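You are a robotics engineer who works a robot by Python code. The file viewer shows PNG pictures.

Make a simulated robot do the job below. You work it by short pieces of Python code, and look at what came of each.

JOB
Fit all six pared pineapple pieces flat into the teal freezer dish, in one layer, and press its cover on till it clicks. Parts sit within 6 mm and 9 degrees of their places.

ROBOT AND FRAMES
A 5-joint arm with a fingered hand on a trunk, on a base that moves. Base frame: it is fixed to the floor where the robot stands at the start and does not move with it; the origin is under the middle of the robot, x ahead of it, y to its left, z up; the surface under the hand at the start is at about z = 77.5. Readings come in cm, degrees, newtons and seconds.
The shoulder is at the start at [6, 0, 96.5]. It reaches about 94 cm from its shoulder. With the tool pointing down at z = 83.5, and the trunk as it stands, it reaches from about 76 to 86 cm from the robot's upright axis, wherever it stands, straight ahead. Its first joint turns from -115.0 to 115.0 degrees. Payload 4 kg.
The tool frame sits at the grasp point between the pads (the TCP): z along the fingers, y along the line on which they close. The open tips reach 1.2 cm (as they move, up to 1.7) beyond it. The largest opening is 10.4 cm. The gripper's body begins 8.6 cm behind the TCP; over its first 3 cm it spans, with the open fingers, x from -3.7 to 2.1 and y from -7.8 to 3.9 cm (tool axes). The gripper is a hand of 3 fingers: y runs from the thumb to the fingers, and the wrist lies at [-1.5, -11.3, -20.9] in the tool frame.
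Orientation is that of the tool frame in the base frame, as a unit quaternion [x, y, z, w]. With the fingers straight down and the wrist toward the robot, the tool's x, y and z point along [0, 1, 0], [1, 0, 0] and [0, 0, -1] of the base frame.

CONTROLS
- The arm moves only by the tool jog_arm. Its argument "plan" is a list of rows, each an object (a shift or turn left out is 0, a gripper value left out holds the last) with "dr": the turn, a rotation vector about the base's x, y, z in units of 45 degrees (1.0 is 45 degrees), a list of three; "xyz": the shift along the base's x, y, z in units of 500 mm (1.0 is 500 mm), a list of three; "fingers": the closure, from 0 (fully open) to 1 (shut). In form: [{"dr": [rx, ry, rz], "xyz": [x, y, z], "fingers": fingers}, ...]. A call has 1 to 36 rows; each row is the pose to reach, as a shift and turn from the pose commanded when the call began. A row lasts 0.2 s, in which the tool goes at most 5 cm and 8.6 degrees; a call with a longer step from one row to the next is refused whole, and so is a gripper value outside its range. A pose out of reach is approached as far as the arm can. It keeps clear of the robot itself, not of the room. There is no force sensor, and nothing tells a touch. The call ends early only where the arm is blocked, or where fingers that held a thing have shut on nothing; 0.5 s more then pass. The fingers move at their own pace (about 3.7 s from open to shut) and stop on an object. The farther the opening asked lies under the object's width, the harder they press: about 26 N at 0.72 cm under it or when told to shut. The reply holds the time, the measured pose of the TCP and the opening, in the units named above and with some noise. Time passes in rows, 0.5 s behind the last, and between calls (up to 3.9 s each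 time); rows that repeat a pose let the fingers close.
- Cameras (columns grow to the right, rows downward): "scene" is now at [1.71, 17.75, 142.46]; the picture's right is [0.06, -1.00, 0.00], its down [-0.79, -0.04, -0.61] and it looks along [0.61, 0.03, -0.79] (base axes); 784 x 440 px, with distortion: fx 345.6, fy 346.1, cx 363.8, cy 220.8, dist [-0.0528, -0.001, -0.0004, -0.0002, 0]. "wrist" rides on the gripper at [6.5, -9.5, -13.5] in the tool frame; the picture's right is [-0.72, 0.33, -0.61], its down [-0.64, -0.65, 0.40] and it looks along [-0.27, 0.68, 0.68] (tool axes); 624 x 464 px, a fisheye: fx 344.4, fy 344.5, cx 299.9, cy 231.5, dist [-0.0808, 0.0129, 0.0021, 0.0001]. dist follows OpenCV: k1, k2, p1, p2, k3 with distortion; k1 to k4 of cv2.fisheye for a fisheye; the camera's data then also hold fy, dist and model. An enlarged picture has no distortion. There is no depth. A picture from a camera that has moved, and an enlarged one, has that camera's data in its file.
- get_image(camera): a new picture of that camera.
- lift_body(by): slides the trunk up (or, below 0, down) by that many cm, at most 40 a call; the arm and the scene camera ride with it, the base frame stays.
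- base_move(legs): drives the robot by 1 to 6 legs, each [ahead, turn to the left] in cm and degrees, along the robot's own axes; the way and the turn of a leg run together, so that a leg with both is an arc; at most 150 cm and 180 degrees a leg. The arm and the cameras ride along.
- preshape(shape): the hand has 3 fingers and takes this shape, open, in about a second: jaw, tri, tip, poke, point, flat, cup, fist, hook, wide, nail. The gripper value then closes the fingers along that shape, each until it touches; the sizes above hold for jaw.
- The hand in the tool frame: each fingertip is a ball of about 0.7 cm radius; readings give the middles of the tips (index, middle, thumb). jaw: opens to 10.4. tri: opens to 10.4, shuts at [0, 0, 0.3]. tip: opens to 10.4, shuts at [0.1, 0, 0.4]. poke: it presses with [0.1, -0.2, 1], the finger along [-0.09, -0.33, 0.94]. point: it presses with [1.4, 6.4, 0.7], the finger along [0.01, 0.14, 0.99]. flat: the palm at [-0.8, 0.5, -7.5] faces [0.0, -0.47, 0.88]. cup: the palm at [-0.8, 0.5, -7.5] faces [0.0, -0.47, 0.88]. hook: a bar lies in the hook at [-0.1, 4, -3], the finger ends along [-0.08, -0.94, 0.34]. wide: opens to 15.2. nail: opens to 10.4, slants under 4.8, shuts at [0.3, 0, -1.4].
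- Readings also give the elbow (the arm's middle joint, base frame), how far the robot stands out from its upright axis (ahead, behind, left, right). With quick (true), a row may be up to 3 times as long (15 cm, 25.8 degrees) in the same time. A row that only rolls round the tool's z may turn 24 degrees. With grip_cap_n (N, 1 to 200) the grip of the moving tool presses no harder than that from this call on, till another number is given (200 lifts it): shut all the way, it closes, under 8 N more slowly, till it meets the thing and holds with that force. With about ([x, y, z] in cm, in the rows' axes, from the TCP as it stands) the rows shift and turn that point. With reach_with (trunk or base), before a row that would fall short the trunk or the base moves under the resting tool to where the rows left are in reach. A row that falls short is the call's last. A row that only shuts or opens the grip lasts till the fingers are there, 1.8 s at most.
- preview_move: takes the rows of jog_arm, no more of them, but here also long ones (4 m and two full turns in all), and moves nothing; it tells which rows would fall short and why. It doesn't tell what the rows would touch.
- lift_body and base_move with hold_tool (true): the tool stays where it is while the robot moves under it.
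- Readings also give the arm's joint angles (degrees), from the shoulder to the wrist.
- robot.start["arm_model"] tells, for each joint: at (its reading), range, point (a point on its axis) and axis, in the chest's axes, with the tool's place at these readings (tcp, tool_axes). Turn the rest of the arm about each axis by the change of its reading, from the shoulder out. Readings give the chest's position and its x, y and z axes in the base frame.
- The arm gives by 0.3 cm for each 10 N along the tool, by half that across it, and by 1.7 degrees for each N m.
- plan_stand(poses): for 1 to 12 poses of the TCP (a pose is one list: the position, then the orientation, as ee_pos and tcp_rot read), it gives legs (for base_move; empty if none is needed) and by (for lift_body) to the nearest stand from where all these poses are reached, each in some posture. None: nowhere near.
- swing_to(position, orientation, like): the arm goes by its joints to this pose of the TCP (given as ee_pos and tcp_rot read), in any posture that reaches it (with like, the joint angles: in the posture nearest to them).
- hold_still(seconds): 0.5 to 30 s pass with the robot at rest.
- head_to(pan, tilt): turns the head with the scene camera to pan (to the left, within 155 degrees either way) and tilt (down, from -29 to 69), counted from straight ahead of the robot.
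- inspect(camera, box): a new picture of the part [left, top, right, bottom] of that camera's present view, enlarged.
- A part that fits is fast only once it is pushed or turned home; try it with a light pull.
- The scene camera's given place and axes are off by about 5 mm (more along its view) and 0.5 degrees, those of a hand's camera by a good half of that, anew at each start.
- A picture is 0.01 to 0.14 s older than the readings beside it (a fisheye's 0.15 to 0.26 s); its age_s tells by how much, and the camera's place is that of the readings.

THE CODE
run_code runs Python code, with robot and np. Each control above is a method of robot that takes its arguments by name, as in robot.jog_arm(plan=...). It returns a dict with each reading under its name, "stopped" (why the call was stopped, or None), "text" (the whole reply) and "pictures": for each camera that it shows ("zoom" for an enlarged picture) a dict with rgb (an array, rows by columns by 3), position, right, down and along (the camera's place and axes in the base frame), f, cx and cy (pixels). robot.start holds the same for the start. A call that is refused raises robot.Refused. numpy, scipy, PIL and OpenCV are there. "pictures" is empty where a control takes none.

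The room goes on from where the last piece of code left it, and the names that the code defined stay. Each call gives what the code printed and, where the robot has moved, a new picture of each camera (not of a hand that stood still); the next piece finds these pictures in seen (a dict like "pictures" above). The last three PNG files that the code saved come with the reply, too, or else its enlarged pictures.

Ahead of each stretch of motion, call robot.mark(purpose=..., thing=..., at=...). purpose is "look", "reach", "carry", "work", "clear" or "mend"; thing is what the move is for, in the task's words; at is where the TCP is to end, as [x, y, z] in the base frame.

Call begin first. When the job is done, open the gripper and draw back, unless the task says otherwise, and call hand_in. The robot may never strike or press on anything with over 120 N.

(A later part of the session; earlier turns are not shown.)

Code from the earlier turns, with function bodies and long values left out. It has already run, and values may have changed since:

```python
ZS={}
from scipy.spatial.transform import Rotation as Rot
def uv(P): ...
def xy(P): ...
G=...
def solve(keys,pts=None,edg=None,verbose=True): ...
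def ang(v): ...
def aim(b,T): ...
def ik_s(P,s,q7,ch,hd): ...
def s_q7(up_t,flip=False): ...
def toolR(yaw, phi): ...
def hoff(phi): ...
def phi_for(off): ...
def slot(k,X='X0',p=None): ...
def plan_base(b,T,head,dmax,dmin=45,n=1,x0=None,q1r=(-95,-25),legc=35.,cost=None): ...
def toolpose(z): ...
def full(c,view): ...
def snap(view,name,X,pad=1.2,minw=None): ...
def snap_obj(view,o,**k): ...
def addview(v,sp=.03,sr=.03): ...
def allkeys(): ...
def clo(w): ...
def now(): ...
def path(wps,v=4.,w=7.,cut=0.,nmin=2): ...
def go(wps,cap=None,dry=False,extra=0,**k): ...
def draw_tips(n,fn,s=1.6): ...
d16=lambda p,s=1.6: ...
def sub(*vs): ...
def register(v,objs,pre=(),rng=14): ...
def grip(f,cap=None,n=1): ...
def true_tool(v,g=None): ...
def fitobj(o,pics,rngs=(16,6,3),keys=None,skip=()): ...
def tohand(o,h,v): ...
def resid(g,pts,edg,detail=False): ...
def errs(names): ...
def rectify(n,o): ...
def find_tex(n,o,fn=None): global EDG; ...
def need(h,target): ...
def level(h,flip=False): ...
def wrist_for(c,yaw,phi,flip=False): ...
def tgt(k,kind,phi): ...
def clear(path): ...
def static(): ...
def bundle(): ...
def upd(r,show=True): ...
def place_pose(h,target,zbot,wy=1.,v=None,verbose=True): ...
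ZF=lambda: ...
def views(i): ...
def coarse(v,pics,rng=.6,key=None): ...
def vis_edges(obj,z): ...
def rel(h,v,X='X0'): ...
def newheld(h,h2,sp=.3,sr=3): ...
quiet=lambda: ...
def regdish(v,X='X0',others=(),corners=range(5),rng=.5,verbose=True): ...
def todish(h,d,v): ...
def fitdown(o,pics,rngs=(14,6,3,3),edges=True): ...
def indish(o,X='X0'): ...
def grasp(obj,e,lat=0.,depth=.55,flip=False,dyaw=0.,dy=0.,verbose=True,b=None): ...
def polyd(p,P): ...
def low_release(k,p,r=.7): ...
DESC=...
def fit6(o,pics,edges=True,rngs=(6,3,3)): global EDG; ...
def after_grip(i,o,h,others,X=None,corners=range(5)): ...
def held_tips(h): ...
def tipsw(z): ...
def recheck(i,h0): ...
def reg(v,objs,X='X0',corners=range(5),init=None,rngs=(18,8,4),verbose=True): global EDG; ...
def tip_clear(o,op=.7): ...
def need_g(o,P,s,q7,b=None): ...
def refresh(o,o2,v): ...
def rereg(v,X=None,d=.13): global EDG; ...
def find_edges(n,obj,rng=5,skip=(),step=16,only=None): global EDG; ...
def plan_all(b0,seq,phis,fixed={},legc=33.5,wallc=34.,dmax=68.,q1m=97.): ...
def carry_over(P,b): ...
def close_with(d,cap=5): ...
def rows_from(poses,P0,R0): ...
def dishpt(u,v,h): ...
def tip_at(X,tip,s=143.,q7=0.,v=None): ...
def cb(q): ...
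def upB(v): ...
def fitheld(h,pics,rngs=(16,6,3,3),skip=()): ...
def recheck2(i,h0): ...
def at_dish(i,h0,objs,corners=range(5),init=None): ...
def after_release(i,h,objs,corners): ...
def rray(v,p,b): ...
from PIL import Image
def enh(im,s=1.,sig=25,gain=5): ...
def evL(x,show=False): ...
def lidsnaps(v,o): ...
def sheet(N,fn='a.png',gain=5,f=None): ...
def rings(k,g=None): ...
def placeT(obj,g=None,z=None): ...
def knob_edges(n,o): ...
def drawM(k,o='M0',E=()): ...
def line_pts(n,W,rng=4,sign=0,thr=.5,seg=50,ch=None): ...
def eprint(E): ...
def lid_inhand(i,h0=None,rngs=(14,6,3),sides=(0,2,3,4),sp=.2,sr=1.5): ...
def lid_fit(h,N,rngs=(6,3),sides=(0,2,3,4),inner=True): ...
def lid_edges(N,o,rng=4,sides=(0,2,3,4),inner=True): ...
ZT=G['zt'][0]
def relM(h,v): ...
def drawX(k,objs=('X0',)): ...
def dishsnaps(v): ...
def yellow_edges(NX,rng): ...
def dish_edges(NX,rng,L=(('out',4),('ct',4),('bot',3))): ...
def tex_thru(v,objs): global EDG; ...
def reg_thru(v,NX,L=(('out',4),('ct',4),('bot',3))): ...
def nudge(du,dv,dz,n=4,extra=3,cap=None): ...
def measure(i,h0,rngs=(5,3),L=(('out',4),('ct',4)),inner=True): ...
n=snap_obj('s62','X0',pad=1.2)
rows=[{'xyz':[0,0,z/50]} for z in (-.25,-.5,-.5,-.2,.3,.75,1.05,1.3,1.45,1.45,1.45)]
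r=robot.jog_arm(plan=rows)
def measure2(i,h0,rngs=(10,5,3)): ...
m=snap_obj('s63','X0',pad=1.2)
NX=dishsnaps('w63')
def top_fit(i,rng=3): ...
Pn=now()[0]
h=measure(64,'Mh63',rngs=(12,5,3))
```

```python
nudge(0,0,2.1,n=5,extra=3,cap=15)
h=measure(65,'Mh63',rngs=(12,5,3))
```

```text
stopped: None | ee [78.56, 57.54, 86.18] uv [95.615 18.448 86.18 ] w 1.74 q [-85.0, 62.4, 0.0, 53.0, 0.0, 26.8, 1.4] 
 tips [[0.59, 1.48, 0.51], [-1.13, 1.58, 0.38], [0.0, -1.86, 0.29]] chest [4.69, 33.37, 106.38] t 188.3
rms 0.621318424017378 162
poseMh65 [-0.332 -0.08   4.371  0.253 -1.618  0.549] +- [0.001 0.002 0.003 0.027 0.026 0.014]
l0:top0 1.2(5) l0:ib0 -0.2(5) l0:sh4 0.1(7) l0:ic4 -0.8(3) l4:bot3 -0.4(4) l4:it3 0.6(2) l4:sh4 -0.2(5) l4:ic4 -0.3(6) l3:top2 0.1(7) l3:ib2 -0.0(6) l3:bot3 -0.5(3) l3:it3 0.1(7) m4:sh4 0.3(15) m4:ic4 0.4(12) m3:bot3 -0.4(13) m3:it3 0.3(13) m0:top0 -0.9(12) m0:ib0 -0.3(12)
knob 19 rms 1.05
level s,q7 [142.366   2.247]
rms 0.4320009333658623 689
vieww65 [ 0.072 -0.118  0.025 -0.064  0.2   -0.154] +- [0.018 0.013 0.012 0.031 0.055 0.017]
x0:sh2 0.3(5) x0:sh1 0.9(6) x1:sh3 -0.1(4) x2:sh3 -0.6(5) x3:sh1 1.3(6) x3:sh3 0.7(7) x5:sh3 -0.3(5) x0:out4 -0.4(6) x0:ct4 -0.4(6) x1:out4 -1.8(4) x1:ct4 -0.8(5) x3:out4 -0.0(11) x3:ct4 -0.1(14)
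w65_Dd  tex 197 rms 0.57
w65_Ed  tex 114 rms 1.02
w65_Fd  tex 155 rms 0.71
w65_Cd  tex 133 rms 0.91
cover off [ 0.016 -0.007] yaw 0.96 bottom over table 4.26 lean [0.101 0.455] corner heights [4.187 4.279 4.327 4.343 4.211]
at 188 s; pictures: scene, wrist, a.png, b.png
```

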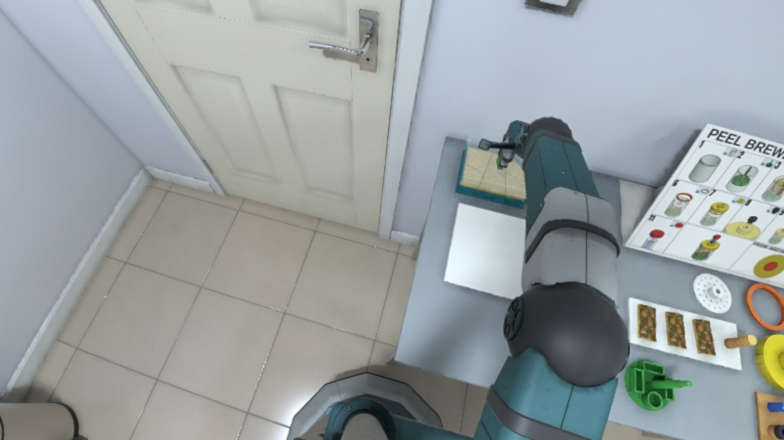

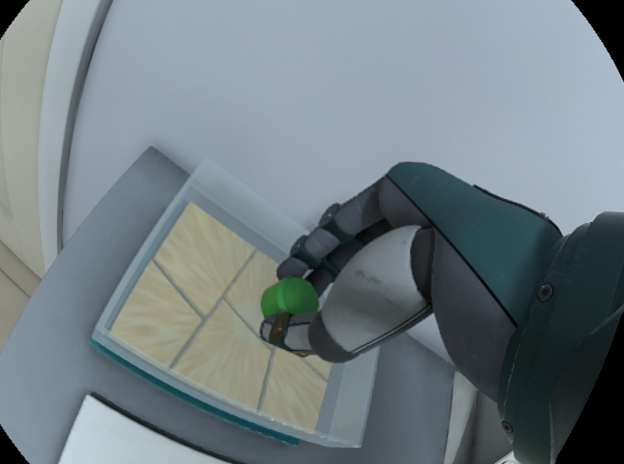

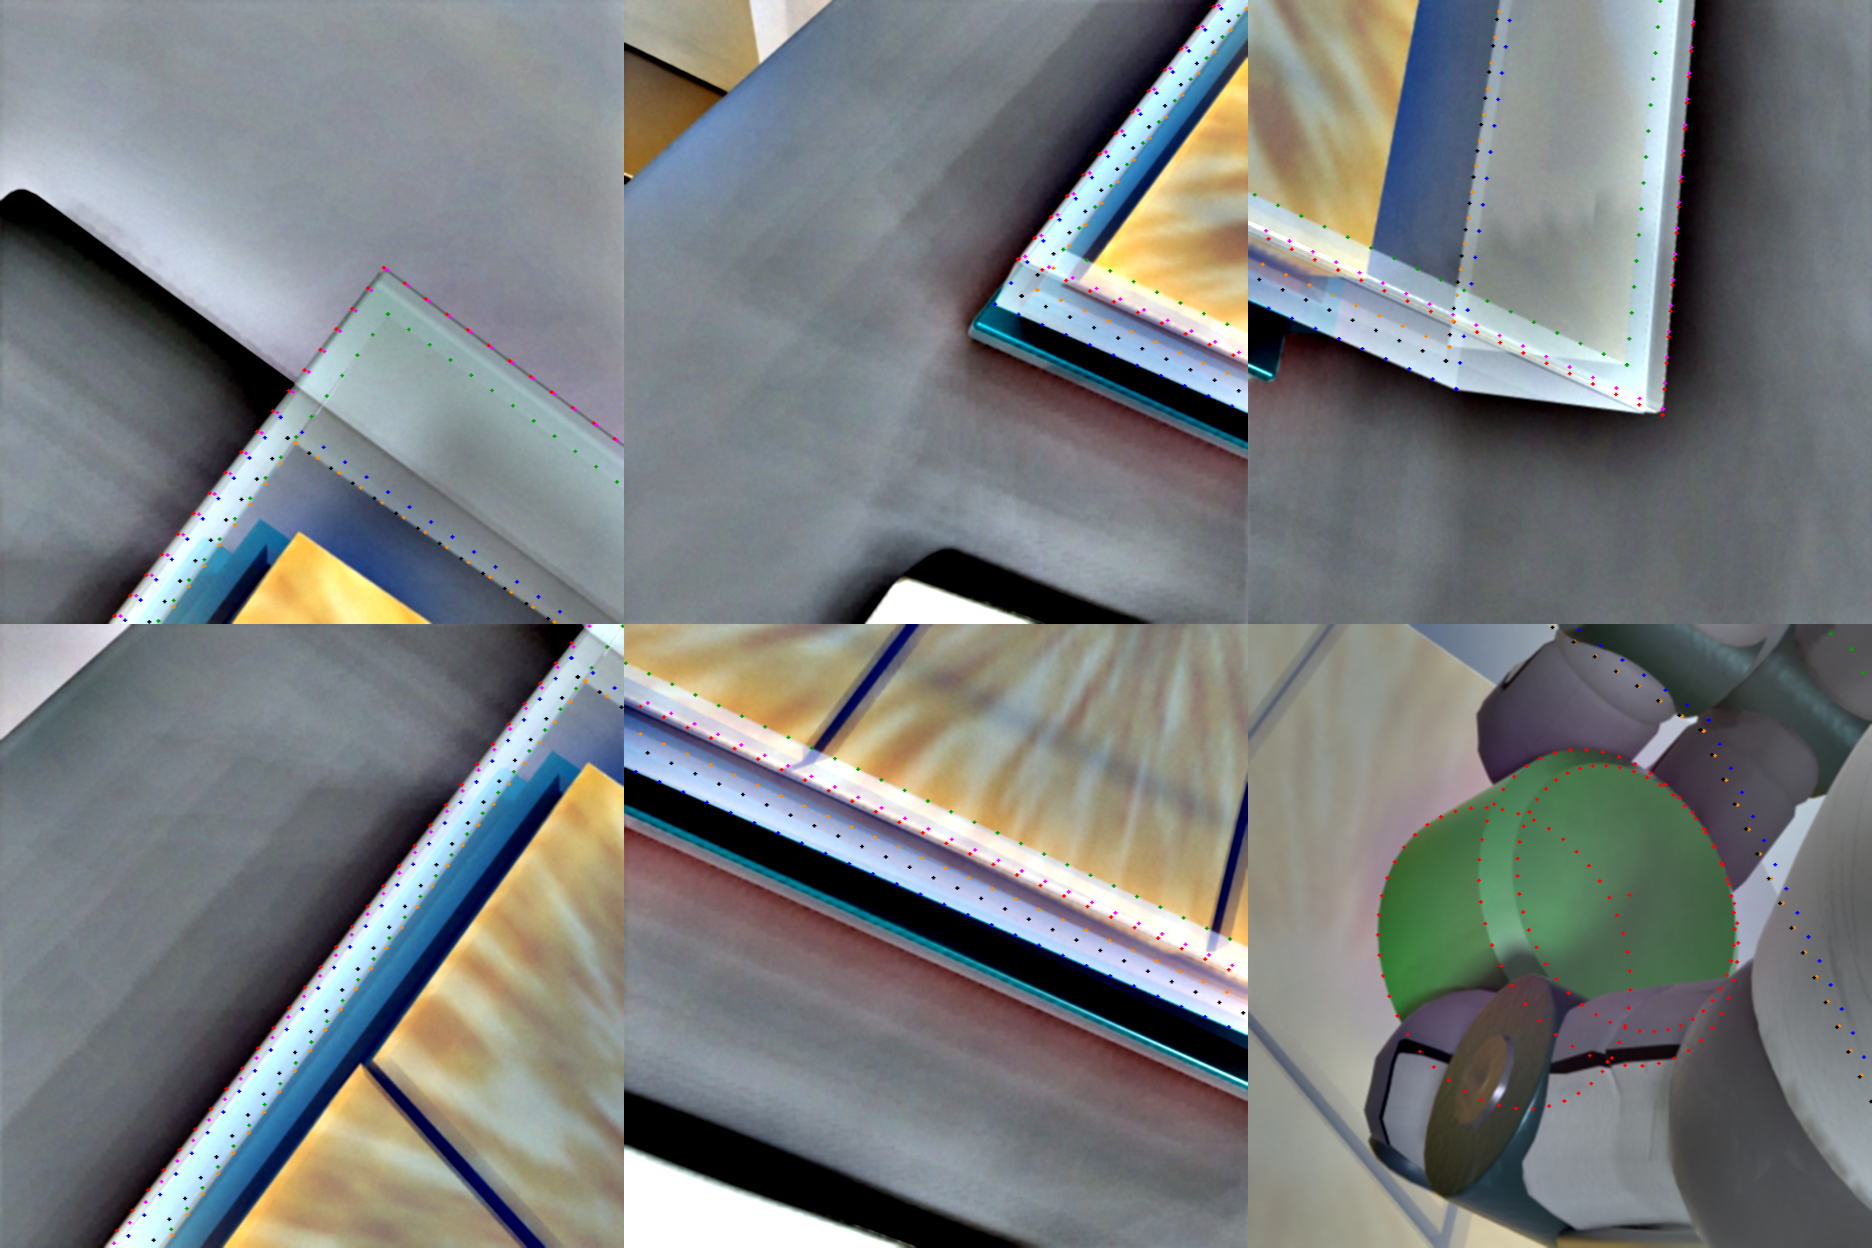

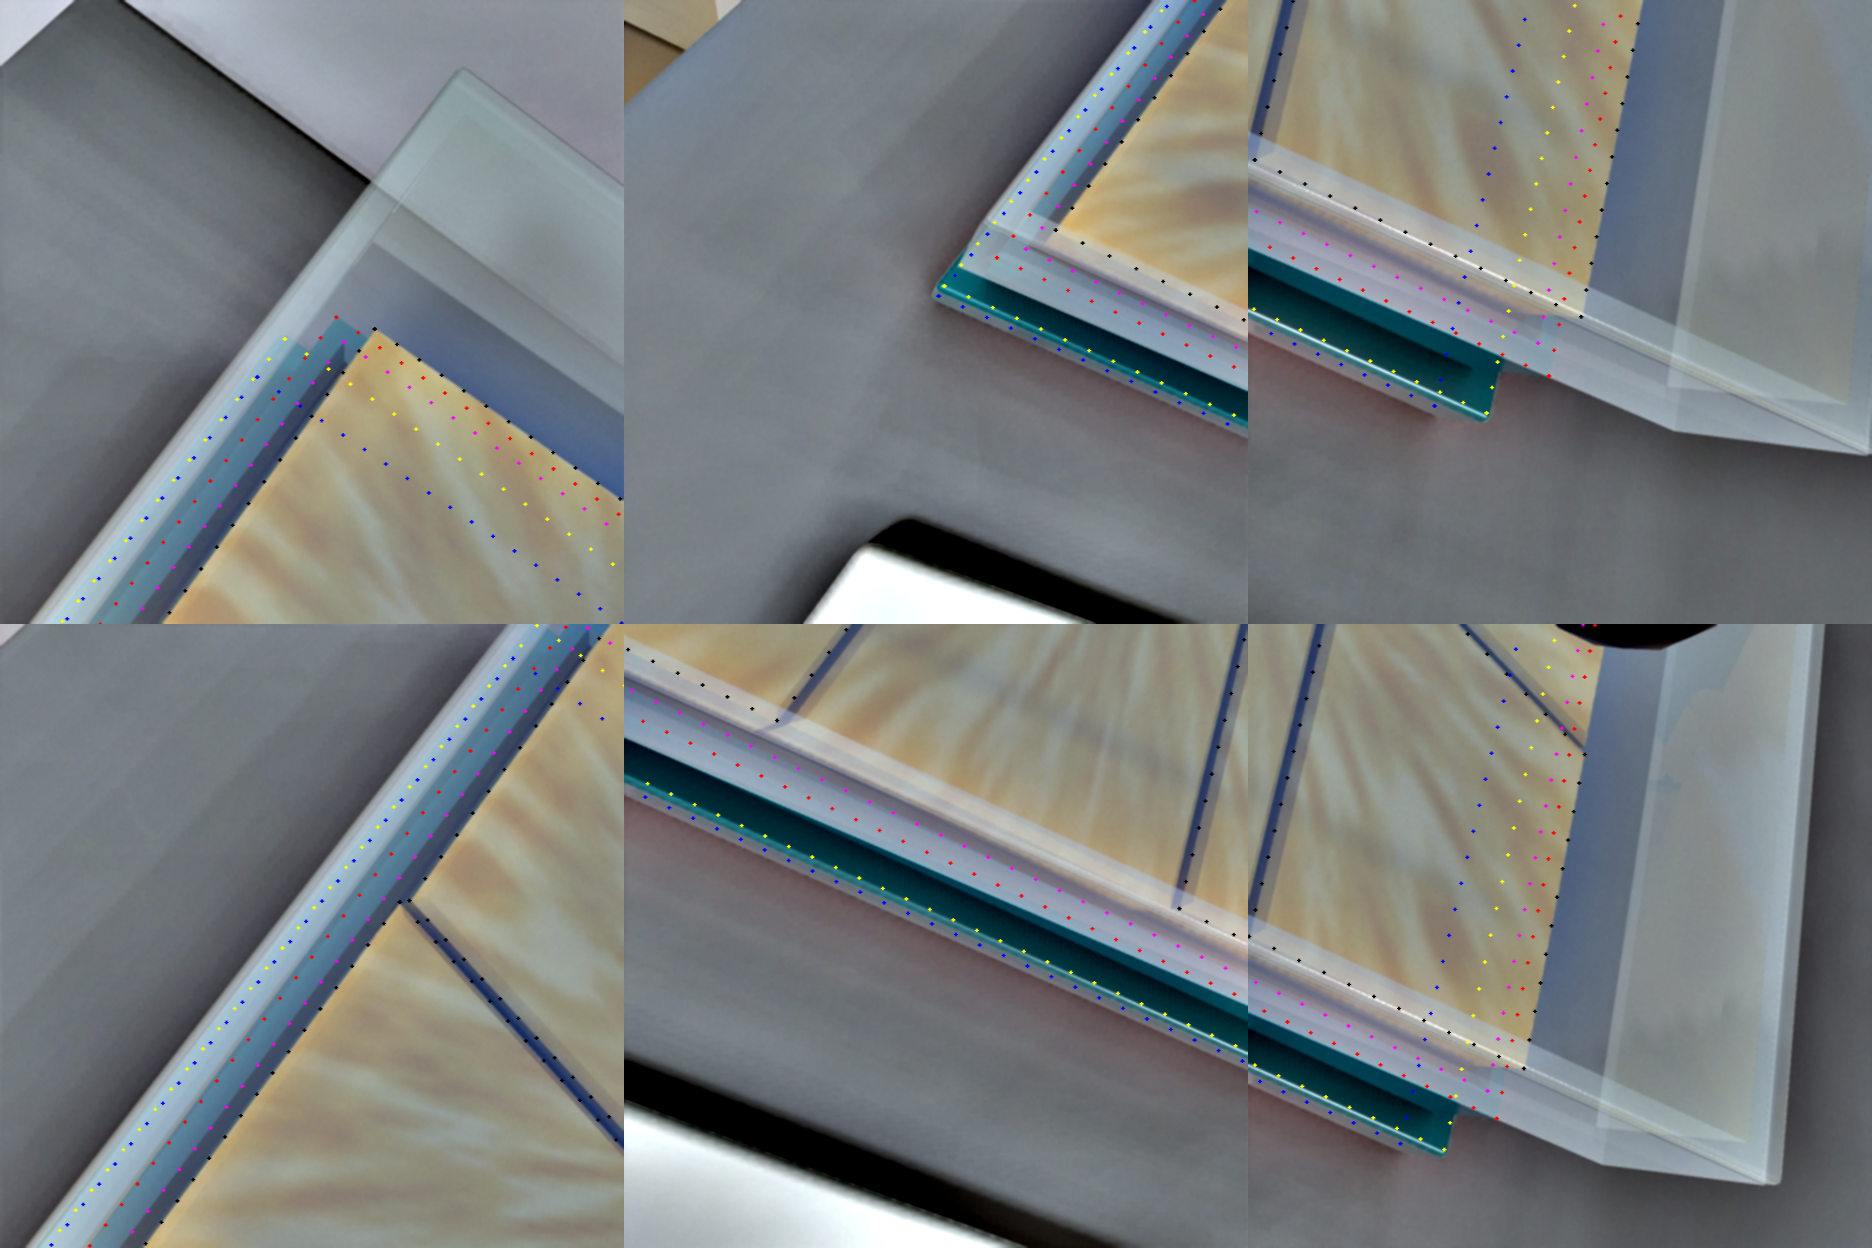

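```python
P,s,q7=place_pose(h,slot('M',p=np.array([.03,.01,.1])),ZT+2.9,wy=1.3,v='w65');print(now()[2:],s,q7,uv((P-now()[0])[:2]))
robot.mark(purpose='mend',thing=DESC['L'],at=[round(P[0],1),round(P[1],1),83.1])
go([(P,s,q7,1)],v=.5,extra=3)
h=measure(66,h)
```

```text
place q [-84.9  63.5  53.2  25.4   2.3] tilt(u,v) [ 0.113 -0.008] yaw err 0.05
(np.float64(142.20000000000002), np.float64(1.4)) 142.1294428001799 2.342239959639856 [ 0.009 -0.027]
8 rows; q end [-84.9  63.5   0.   53.2   0.   25.4   2.3] q6 max 27 every row is in reach
stopped: None | ee [78.53, 57.69, 84.78] uv [95.652 18.596 84.78 ] w 1.74 q [-84.9, 63.5, 0.0, 53.3, 0.0, 25.2, 2.6] 
 tips [[0.59, 1.48, 0.51], [-1.13, 1.58, 0.38], [0.0, -1.86, 0.29]] chest [4.69, 33.37, 106.38] t 190.0
 aimed [78.543 57.692 84.873] model now [78.579 57.669 84.866]
rms 0.5863964271637435 155
poseMh66 [-0.337 -0.079  4.376  0.259 -1.672  0.548] +- [0.001 0.002 0.003 0.028 0.027 0.014]
l0:top0 0.6(4) l0:ib0 -1.0(5) l0:sh4 -0.2(7) l0:ic4 -0.7(3) l4:bot3 -0.3(4) l4:it3 -0.2(2) l4:sh4 0.0(5) l4:ic4 -0.1(6) l3:top2 0.2(6) l3:ib2 -1.1(2) l3:bot3 -0.6(3) l3:it3 0.1(7) m4:sh4 0.1(14) m4:ic4 0.2(13) m3:bot3 -0.3(13) m3:it3 0.3(13) m0:top0 0.7(12) m0:ib0 -0.8(12)
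knob 18 rms 0.60
level s,q7 [142.358   2.334]
rms 0.4056124102055047 632
vieww66 [ 0.078  0.044 -0.036  0.076  0.157 -0.21 ] +- [0.017 0.012 0.012 0.03  0.056 0.018]
x0:sh2 0.2(5) x0:sh1 1.1(5) x1:sh3 -0.1(5) x2:sh3 -0.7(4) x3:sh1 1.2(6) x3:sh3 0.5(7) x5:sh3 -0.1(5) x0:out4 -0.1(5) x0:ct4 -0.3(4) x1:out4 -0.8(1) x1:ct4 -0.8(5) x3:out4 0.1(7) x3:ct4 -0.2(14)
w66_Dd  tex 200 rms 0.64
w66_Ed  tex 103 rms 0.96
w66_Fd  tex 131 rms 0.92
w66_Cd  tex 119 rms 0.62
cover off [0.082 0.049] yaw -0.03 bottom over table 2.85 lean [-0.163 -0.188] corner heights [2.899 2.861 2.831 2.808 2.863]
at 190 s; pictures: scene, wrist, a.png, b.png
```

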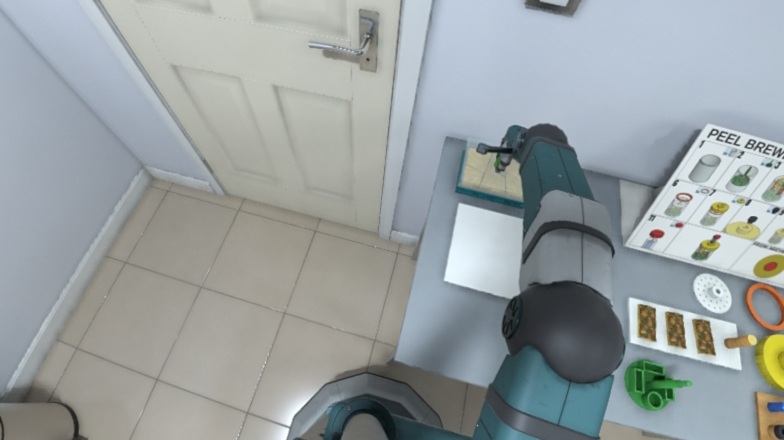

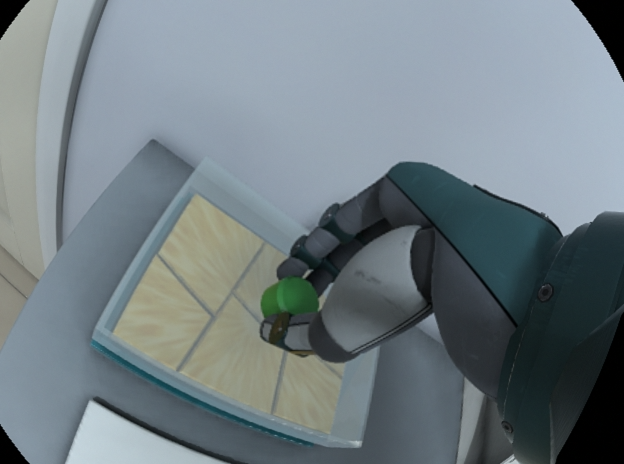

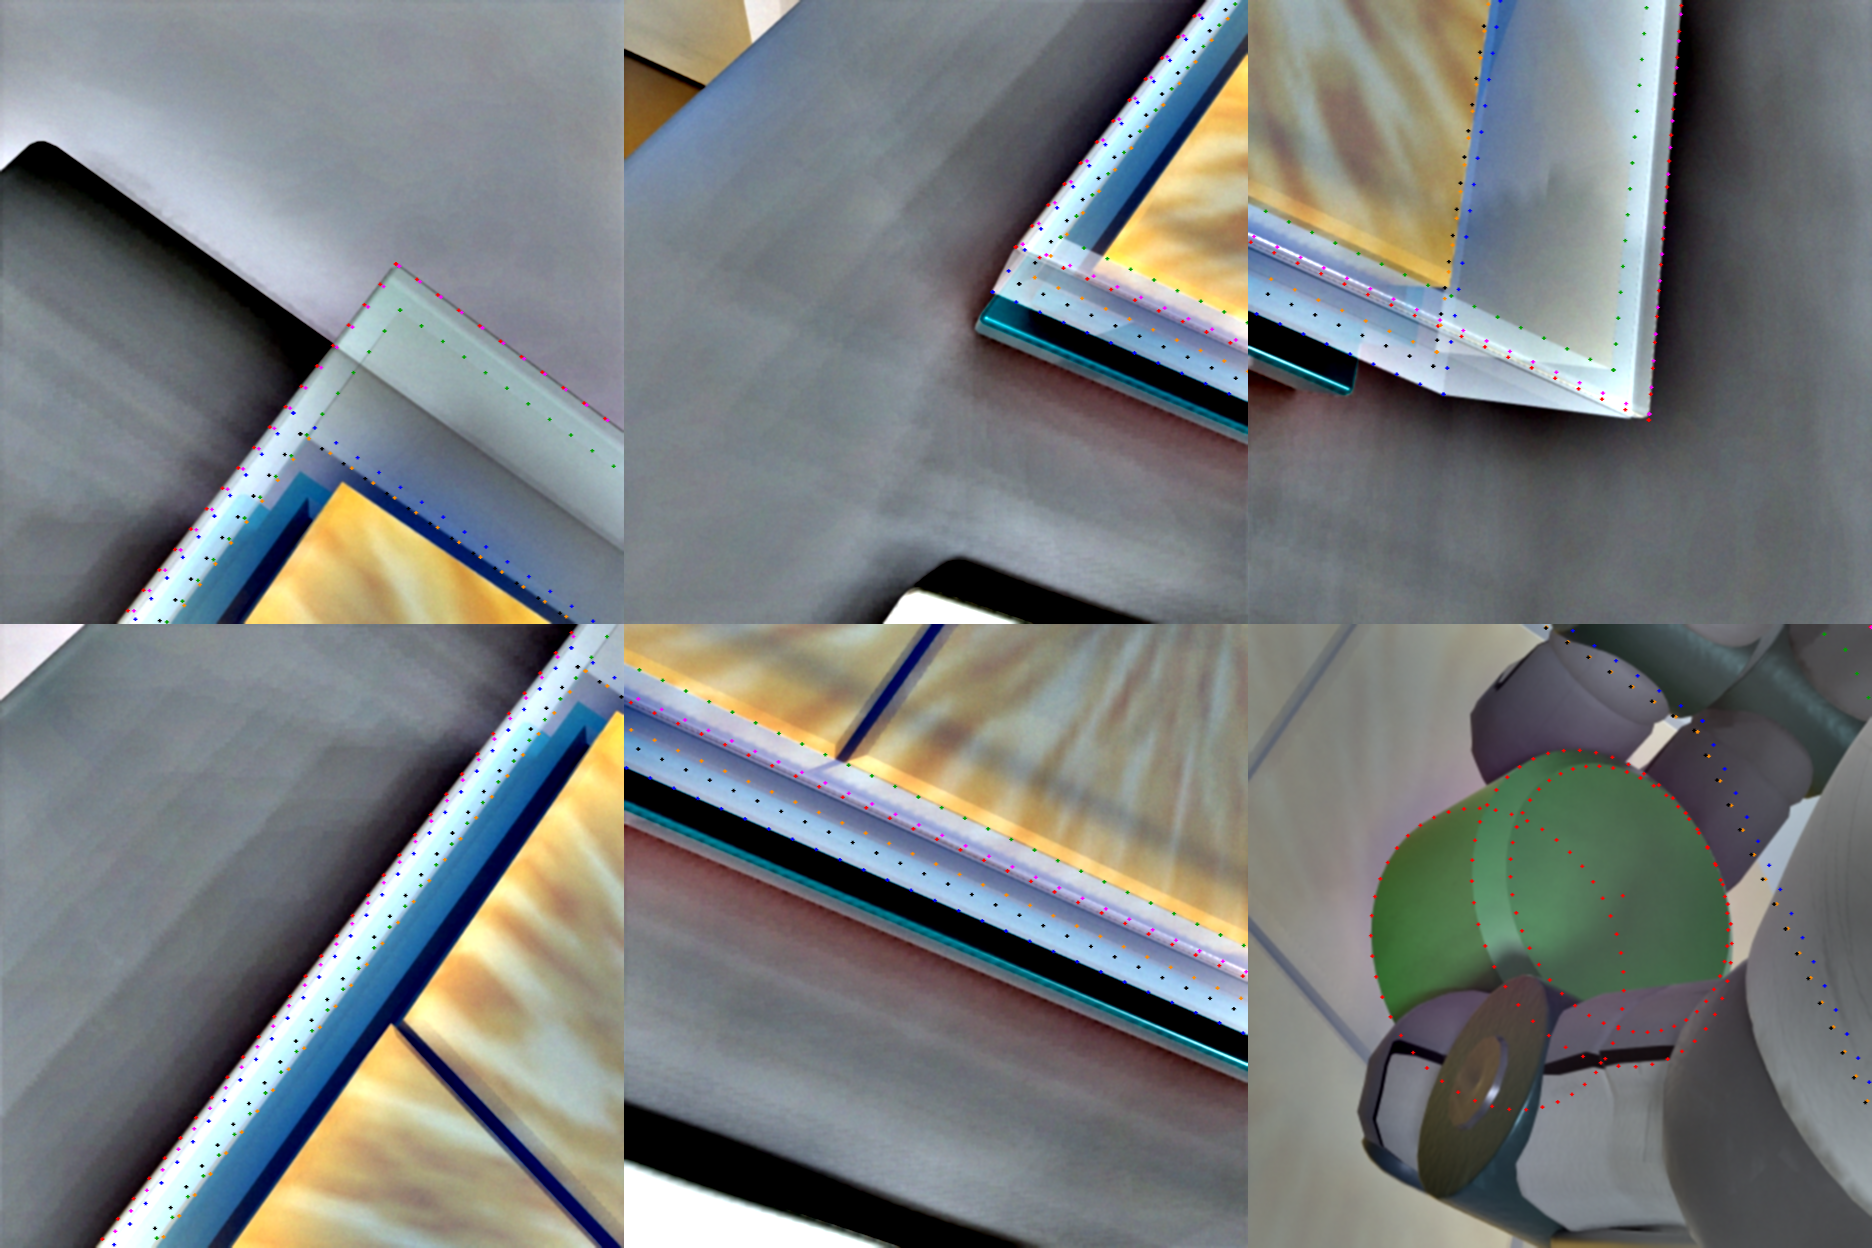

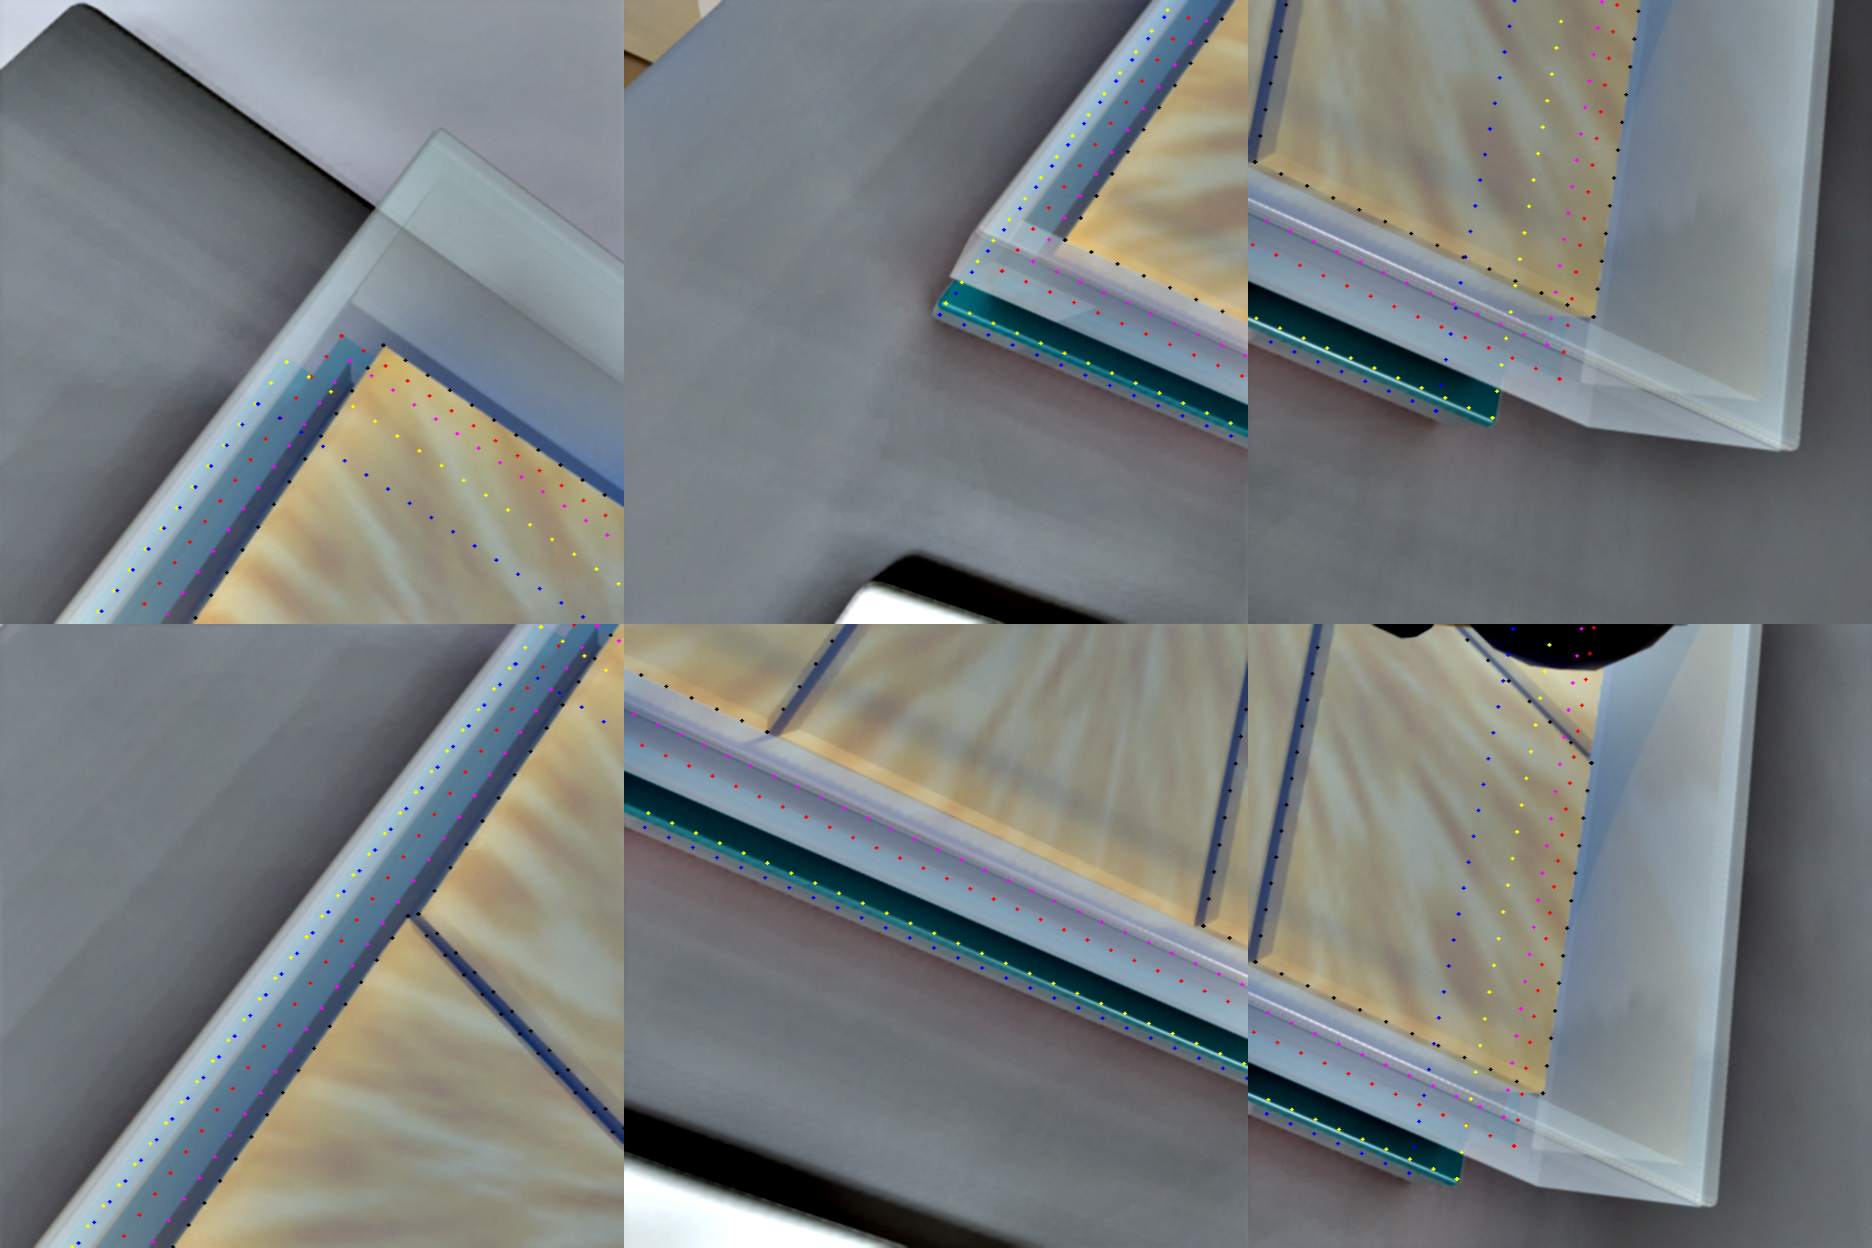

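```python
z0=now()[0][2];d=xy([-.05,-.03])
r=robot.jog_arm(plan=[{'xyz':(np.array([*d,z])/50).tolist()} for z in (-.15,-.4,-.7,-1.,-1.3,-1.5)]);upd(r)
if z0-r['ee_pos'][2]>1.15:
    robot.mark(purpose='work',thing=DESC['L'],at=[round(r['ee_pos'][0],1),round(r['ee_pos'][1],1),83.0])
    r=robot.jog_arm(plan=[{'xyz':[0,0,z/50]} for z in (-.25,-.55,-.9,-1.25,-1.6,-1.85,-1.92,-1.92,-1.92,-1.5,-1.,-.55,-.3,-.3,-.3)]);upd(r)
    h=measure(67,h,rngs=(10,5,3));top_fit(67)
```

```text
stopped: None | ee [78.54, 57.54, 83.41] uv [95.597 18.456 83.41 ] w 1.74 q [-84.9, 64.6, 0.0, 53.6, 0.0, 23.7, 2.5] 
 tips [[0.59, 1.48, 0.51], [-1.13, 1.58, 0.38], [0.0, -1.86, 0.29]] chest [4.68, 33.37, 106.38] t 191.6
stopped: None | ee [78.53, 57.69, 83.16] uv [95.652 18.596 83.16 ] w 1.8 q [-84.9, 65.1, 0.0, 53.0, 0.0, 24.0, 2.4] 
 tips [[0.59, 1.48, 0.51], [-1.13, 1.58, 0.38], [0.0, -1.86, 0.29]] chest [4.71, 33.39, 106.37] t 194.7
rms 0.31447399404143006 138
poseMh67 [-0.329 -0.077  4.356  0.542 -1.708  0.729] +- [0.001 0.002 0.003 0.033 0.029 0.013]
l0:top0 0.0(4) l0:sh4 -0.3(7) l0:ic4 -0.3(3) l4:bot3 -0.5(4) l4:it3 0.4(2) l4:sh4 -0.1(5) l4:ic4 -0.0(6) l3:top2 0.2(6) l3:bot3 0.4(3) l3:it3 -0.3(7) m4:sh4 0.0(14) m4:ic4 0.3(13) m3:bot3 -0.1(13) m3:it3 0.0(13) m0:top0 0.0(12)
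knob 20 rms 0.55
level s,q7 [142.073   2.372]
rms 0.45474598629967466 629
vieww67 [ 0.003  0.053 -0.074  0.054  0.25  -0.179] +- [0.014 0.01  0.011 0.027 0.05  0.017]
x0:sh2 -0.1(4) x0:sh1 1.2(5) x1:sh3 0.0(4) x2:sh3 -0.4(5) x3:sh1 1.6(5) x3:sh3 0.9(7) x5:sh3 0.2(5) x0:out4 -0.3(4) x0:ct4 -0.3(5) x1:out4 -0.8(4) x1:ct4 -0.8(5) x3:out4 -0.1(9) x3:ct4 0.0(14)
w67_Dd  tex 196 rms 0.69
w67_Ed  tex 116 rms 0.88
w67_Fd  tex 121 rms 1.20
w67_Cd  tex 114 rms 0.72
cover off [ 0.01 -0.01] yaw -0.14 bottom over table 1.12 lean [ 0.348 -0.138] corner heights [1.098 1.07  1.085 1.135 1.175]
rms 0.2572622974490053 96
poseMh67 [-0.326 -0.085  4.356  0.599 -1.663  0.734] +- [0.003 0.005 0.004 0.062 0.053 0.019]
l0:top0 0.2(4) l0:sh4 -0.2(7) l4:it3 0.2(2) l4:sh4 0.0(5) l3:top2 0.0(6) l3:it3 -0.2(7) m4:sh4 0.2(14) m3:it3 -0.0(13) m0:top0 -0.0(12)
knob 20 rms 0.51
cover off [ 0.003 -0.006] yaw -0.14 bottom over table 1.12 lean [ 0.4  -0.19] corner heights [1.1   1.061 1.076 1.133 1.188]
at 195 s; pictures: scene, wrist, a.png, b.png
```

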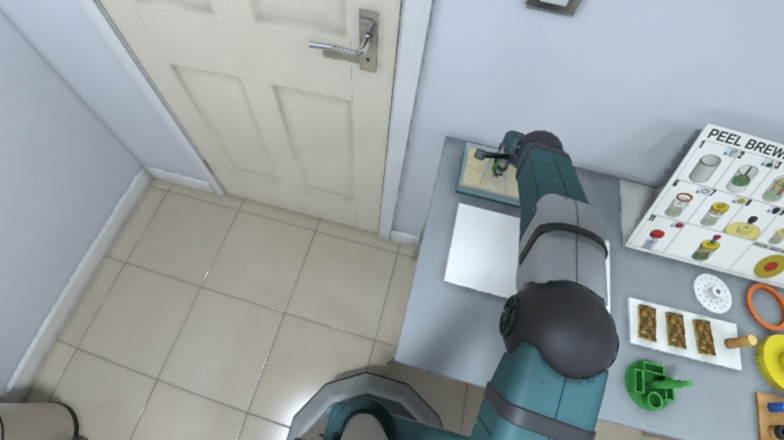

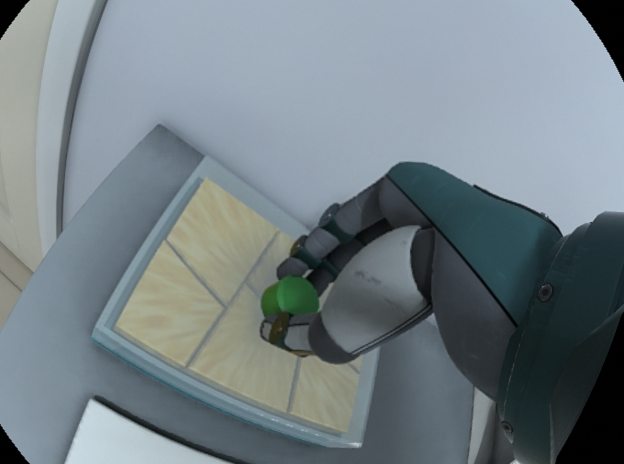

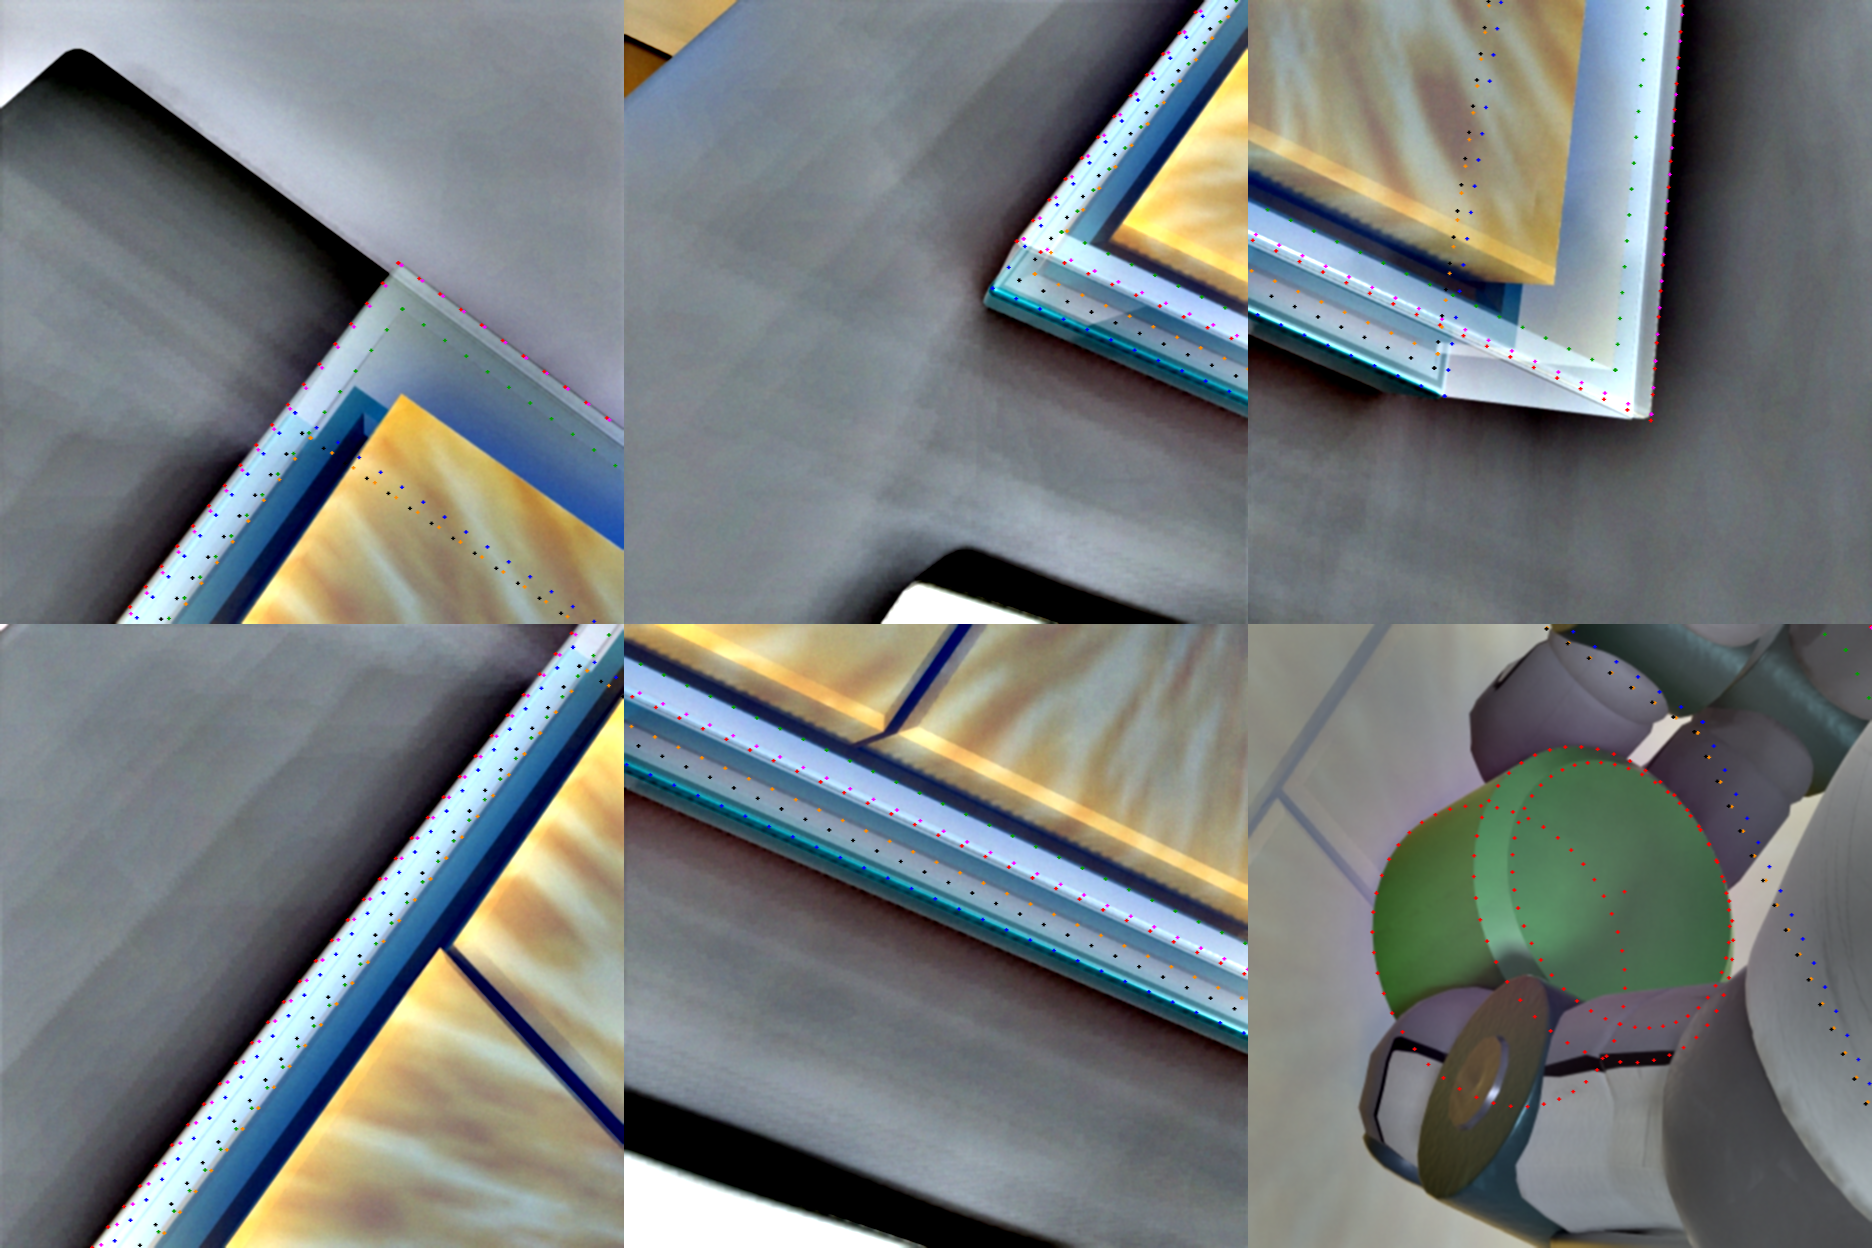

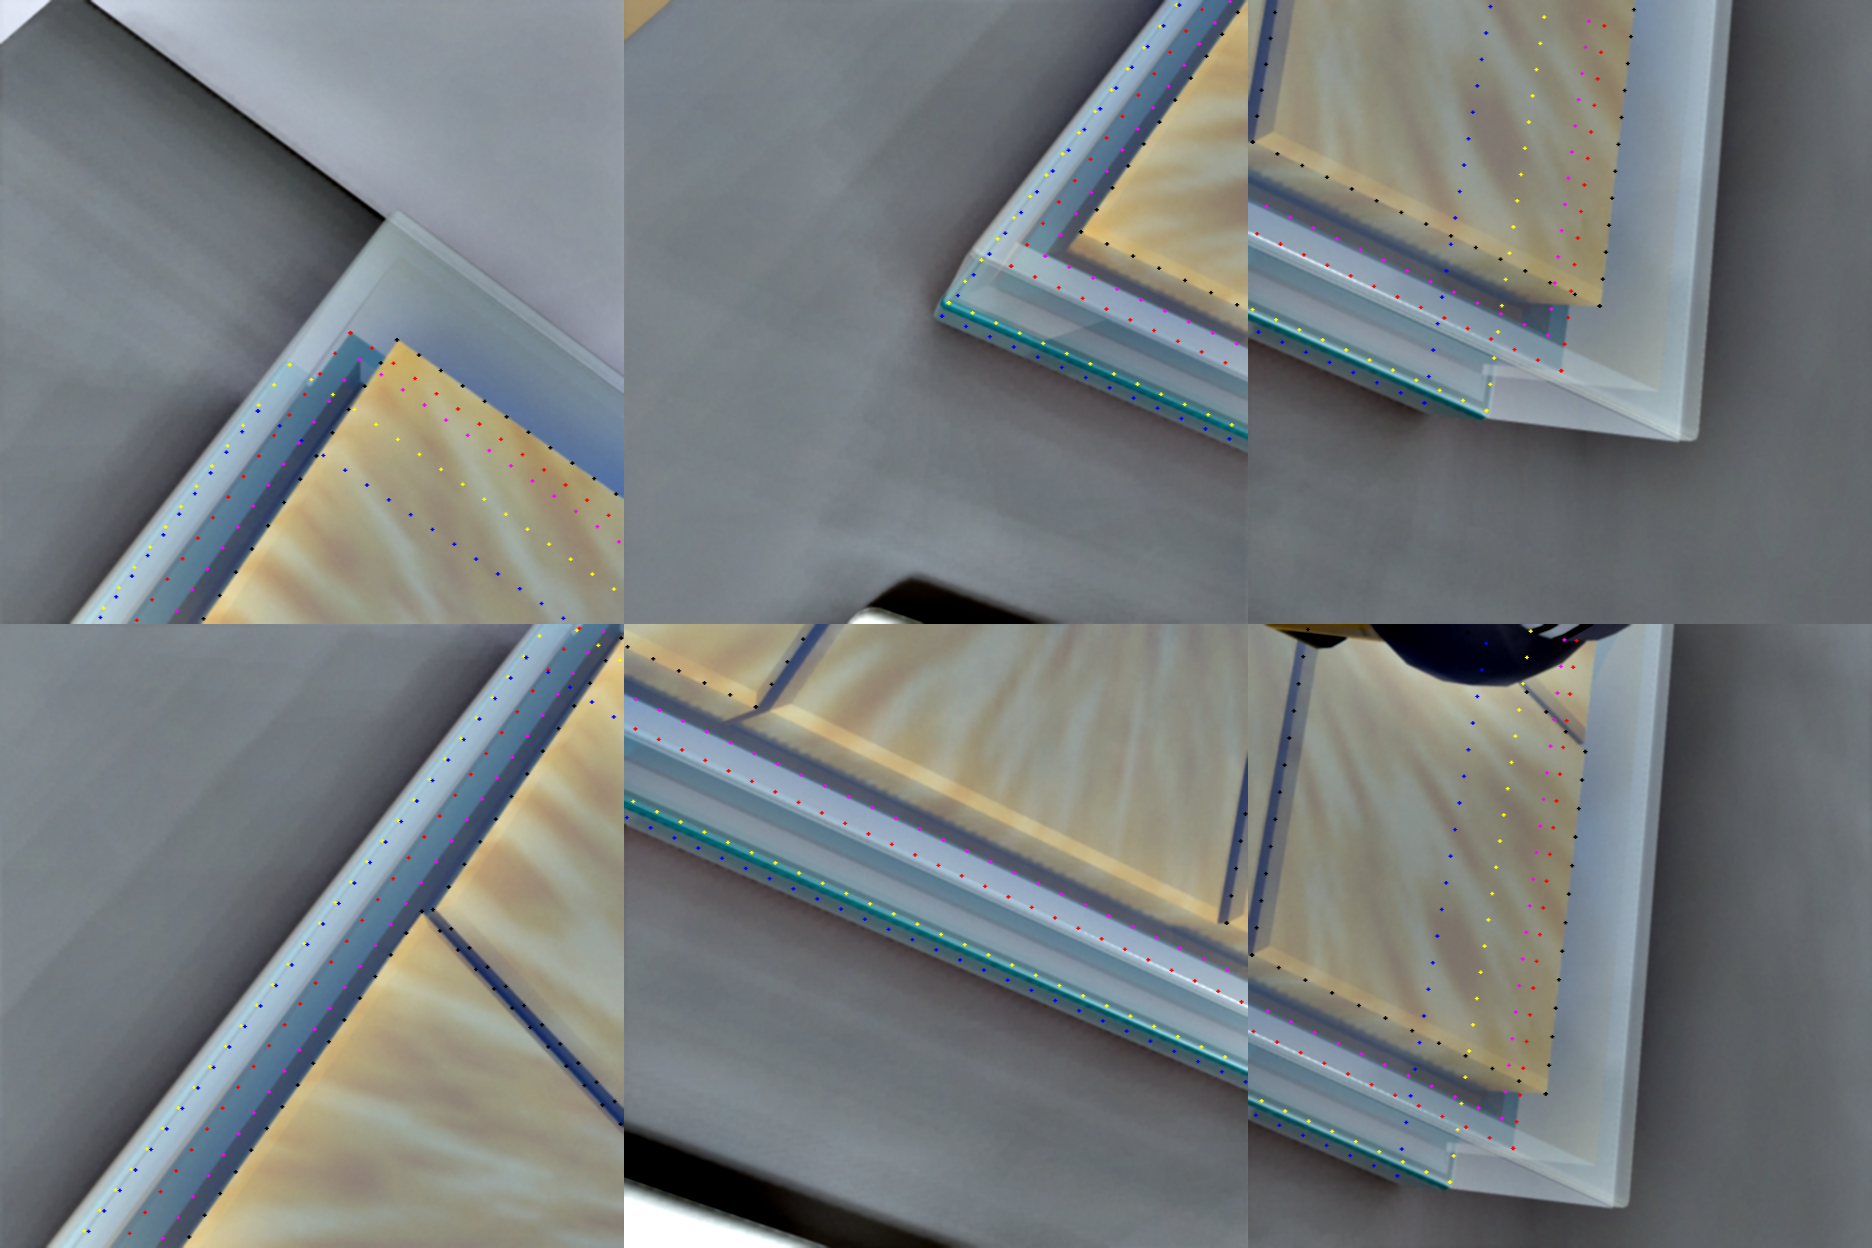

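```python
r=robot.jog_arm(plan=[{'xyz':[0,0,z/50]} for z in (0,.05,.12,.2,.27,.32,.32,.32,.32)],grip_cap_n=2);upd(r)
h=measure(68,h,rngs=(12,5,3));top_fit(68)
for v in('w67','w68'): print(v,uv(true_tool(v)[0][:2]),true_tool(v)[0][2])
n=snap_obj('s68','X0',pad=1.2);Image.fromarray(np.vstack([ZS['s62_X0']['rgb'],ZS[n]['rgb']])).save('b.png')
```

```text
stopped: None | ee [78.51, 57.62, 83.2] uv [95.604 18.541 83.2  ] w 1.86 q [-84.9, 65.0, 0.0, 53.0, 0.0, 24.3, 2.5] 
 tips [[0.64, 1.58, 0.53], [-1.09, 1.7, 0.38], [-0.03, -2.06, 0.29]] chest [4.73, 33.39, 106.38] t 196.7
rms 0.2756116672751128 141
poseMh68 [-0.349 -0.078  4.489  0.443 -1.702  0.741] +- [0.001 0.002 0.003 0.033 0.028 0.013]
l0:top0 0.1(4) l0:sh4 0.1(7) l0:ic4 0.1(3) l4:bot3 -0.3(4) l4:it3 0.4(2) l4:sh4 -0.0(5) l4:ic4 0.1(6) l3:top2 0.2(6) l3:bot3 0.6(3) l3:it3 -0.2(7) m4:sh4 -0.1(15) m4:ic4 0.1(13) m3:bot3 -0.1(12) m3:it3 -0.0(13) m0:top0 0.0(13)
knob 22 rms 0.50
level s,q7 [142.172   2.37 ]
rms 0.4670815888195254 635
vieww68 [ 0.111 -0.062 -0.064 -0.04   0.285 -0.12 ] +- [0.014 0.01  0.011 0.027 0.05  0.017]
x0:sh2 0.2(5) x0:sh1 1.2(5) x1:sh3 -0.2(4) x2:sh3 -0.2(5) x3:sh1 1.3(6) x3:sh3 0.6(7) x5:sh3 0.4(5) x0:out4 -0.1(4) x0:ct4 -0.2(5) x1:out4 -1.0(5) x1:ct4 -0.9(5) x3:out4 -0.4(11) x3:ct4 -0.2(14)
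w68_Dd  tex 198 rms 0.62
w68_Ed  tex 116 rms 1.00
w68_Fd  tex 118 rms 1.25
w68_Cd  tex 116 rms 0.75
cover off [ 0.008 -0.004] yaw -0.14 bottom over table 1.12 lean [ 0.352 -0.12 ] corner heights [1.097 1.073 1.09  1.141 1.175]
rms 0.23942684731915734 100
poseMh68 [-0.347 -0.086  4.489  0.497 -1.665  0.749] +- [0.003 0.005 0.004 0.061 0.052 0.019]
l0:top0 0.2(4) l0:sh4 0.1(7) l4:it3 0.3(2) l4:sh4 0.1(5) l3:top2 0.1(6) l3:it3 -0.0(7) m4:sh4 -0.1(15) m3:it3 -0.1(13) m0:top0 -0.0(13)
knob 22 rms 0.45
cover off [ 0.001 -0.001] yaw -0.15 bottom over table 1.12 lean [ 0.402 -0.164] corner heights [1.098 1.065 1.082 1.14  1.187]
w67 [95.648 18.483] 82.92320423875384
w68 [95.656 18.506] 83.05848605184087
at 197 s; pictures: scene, wrist, a.png, b.png
```

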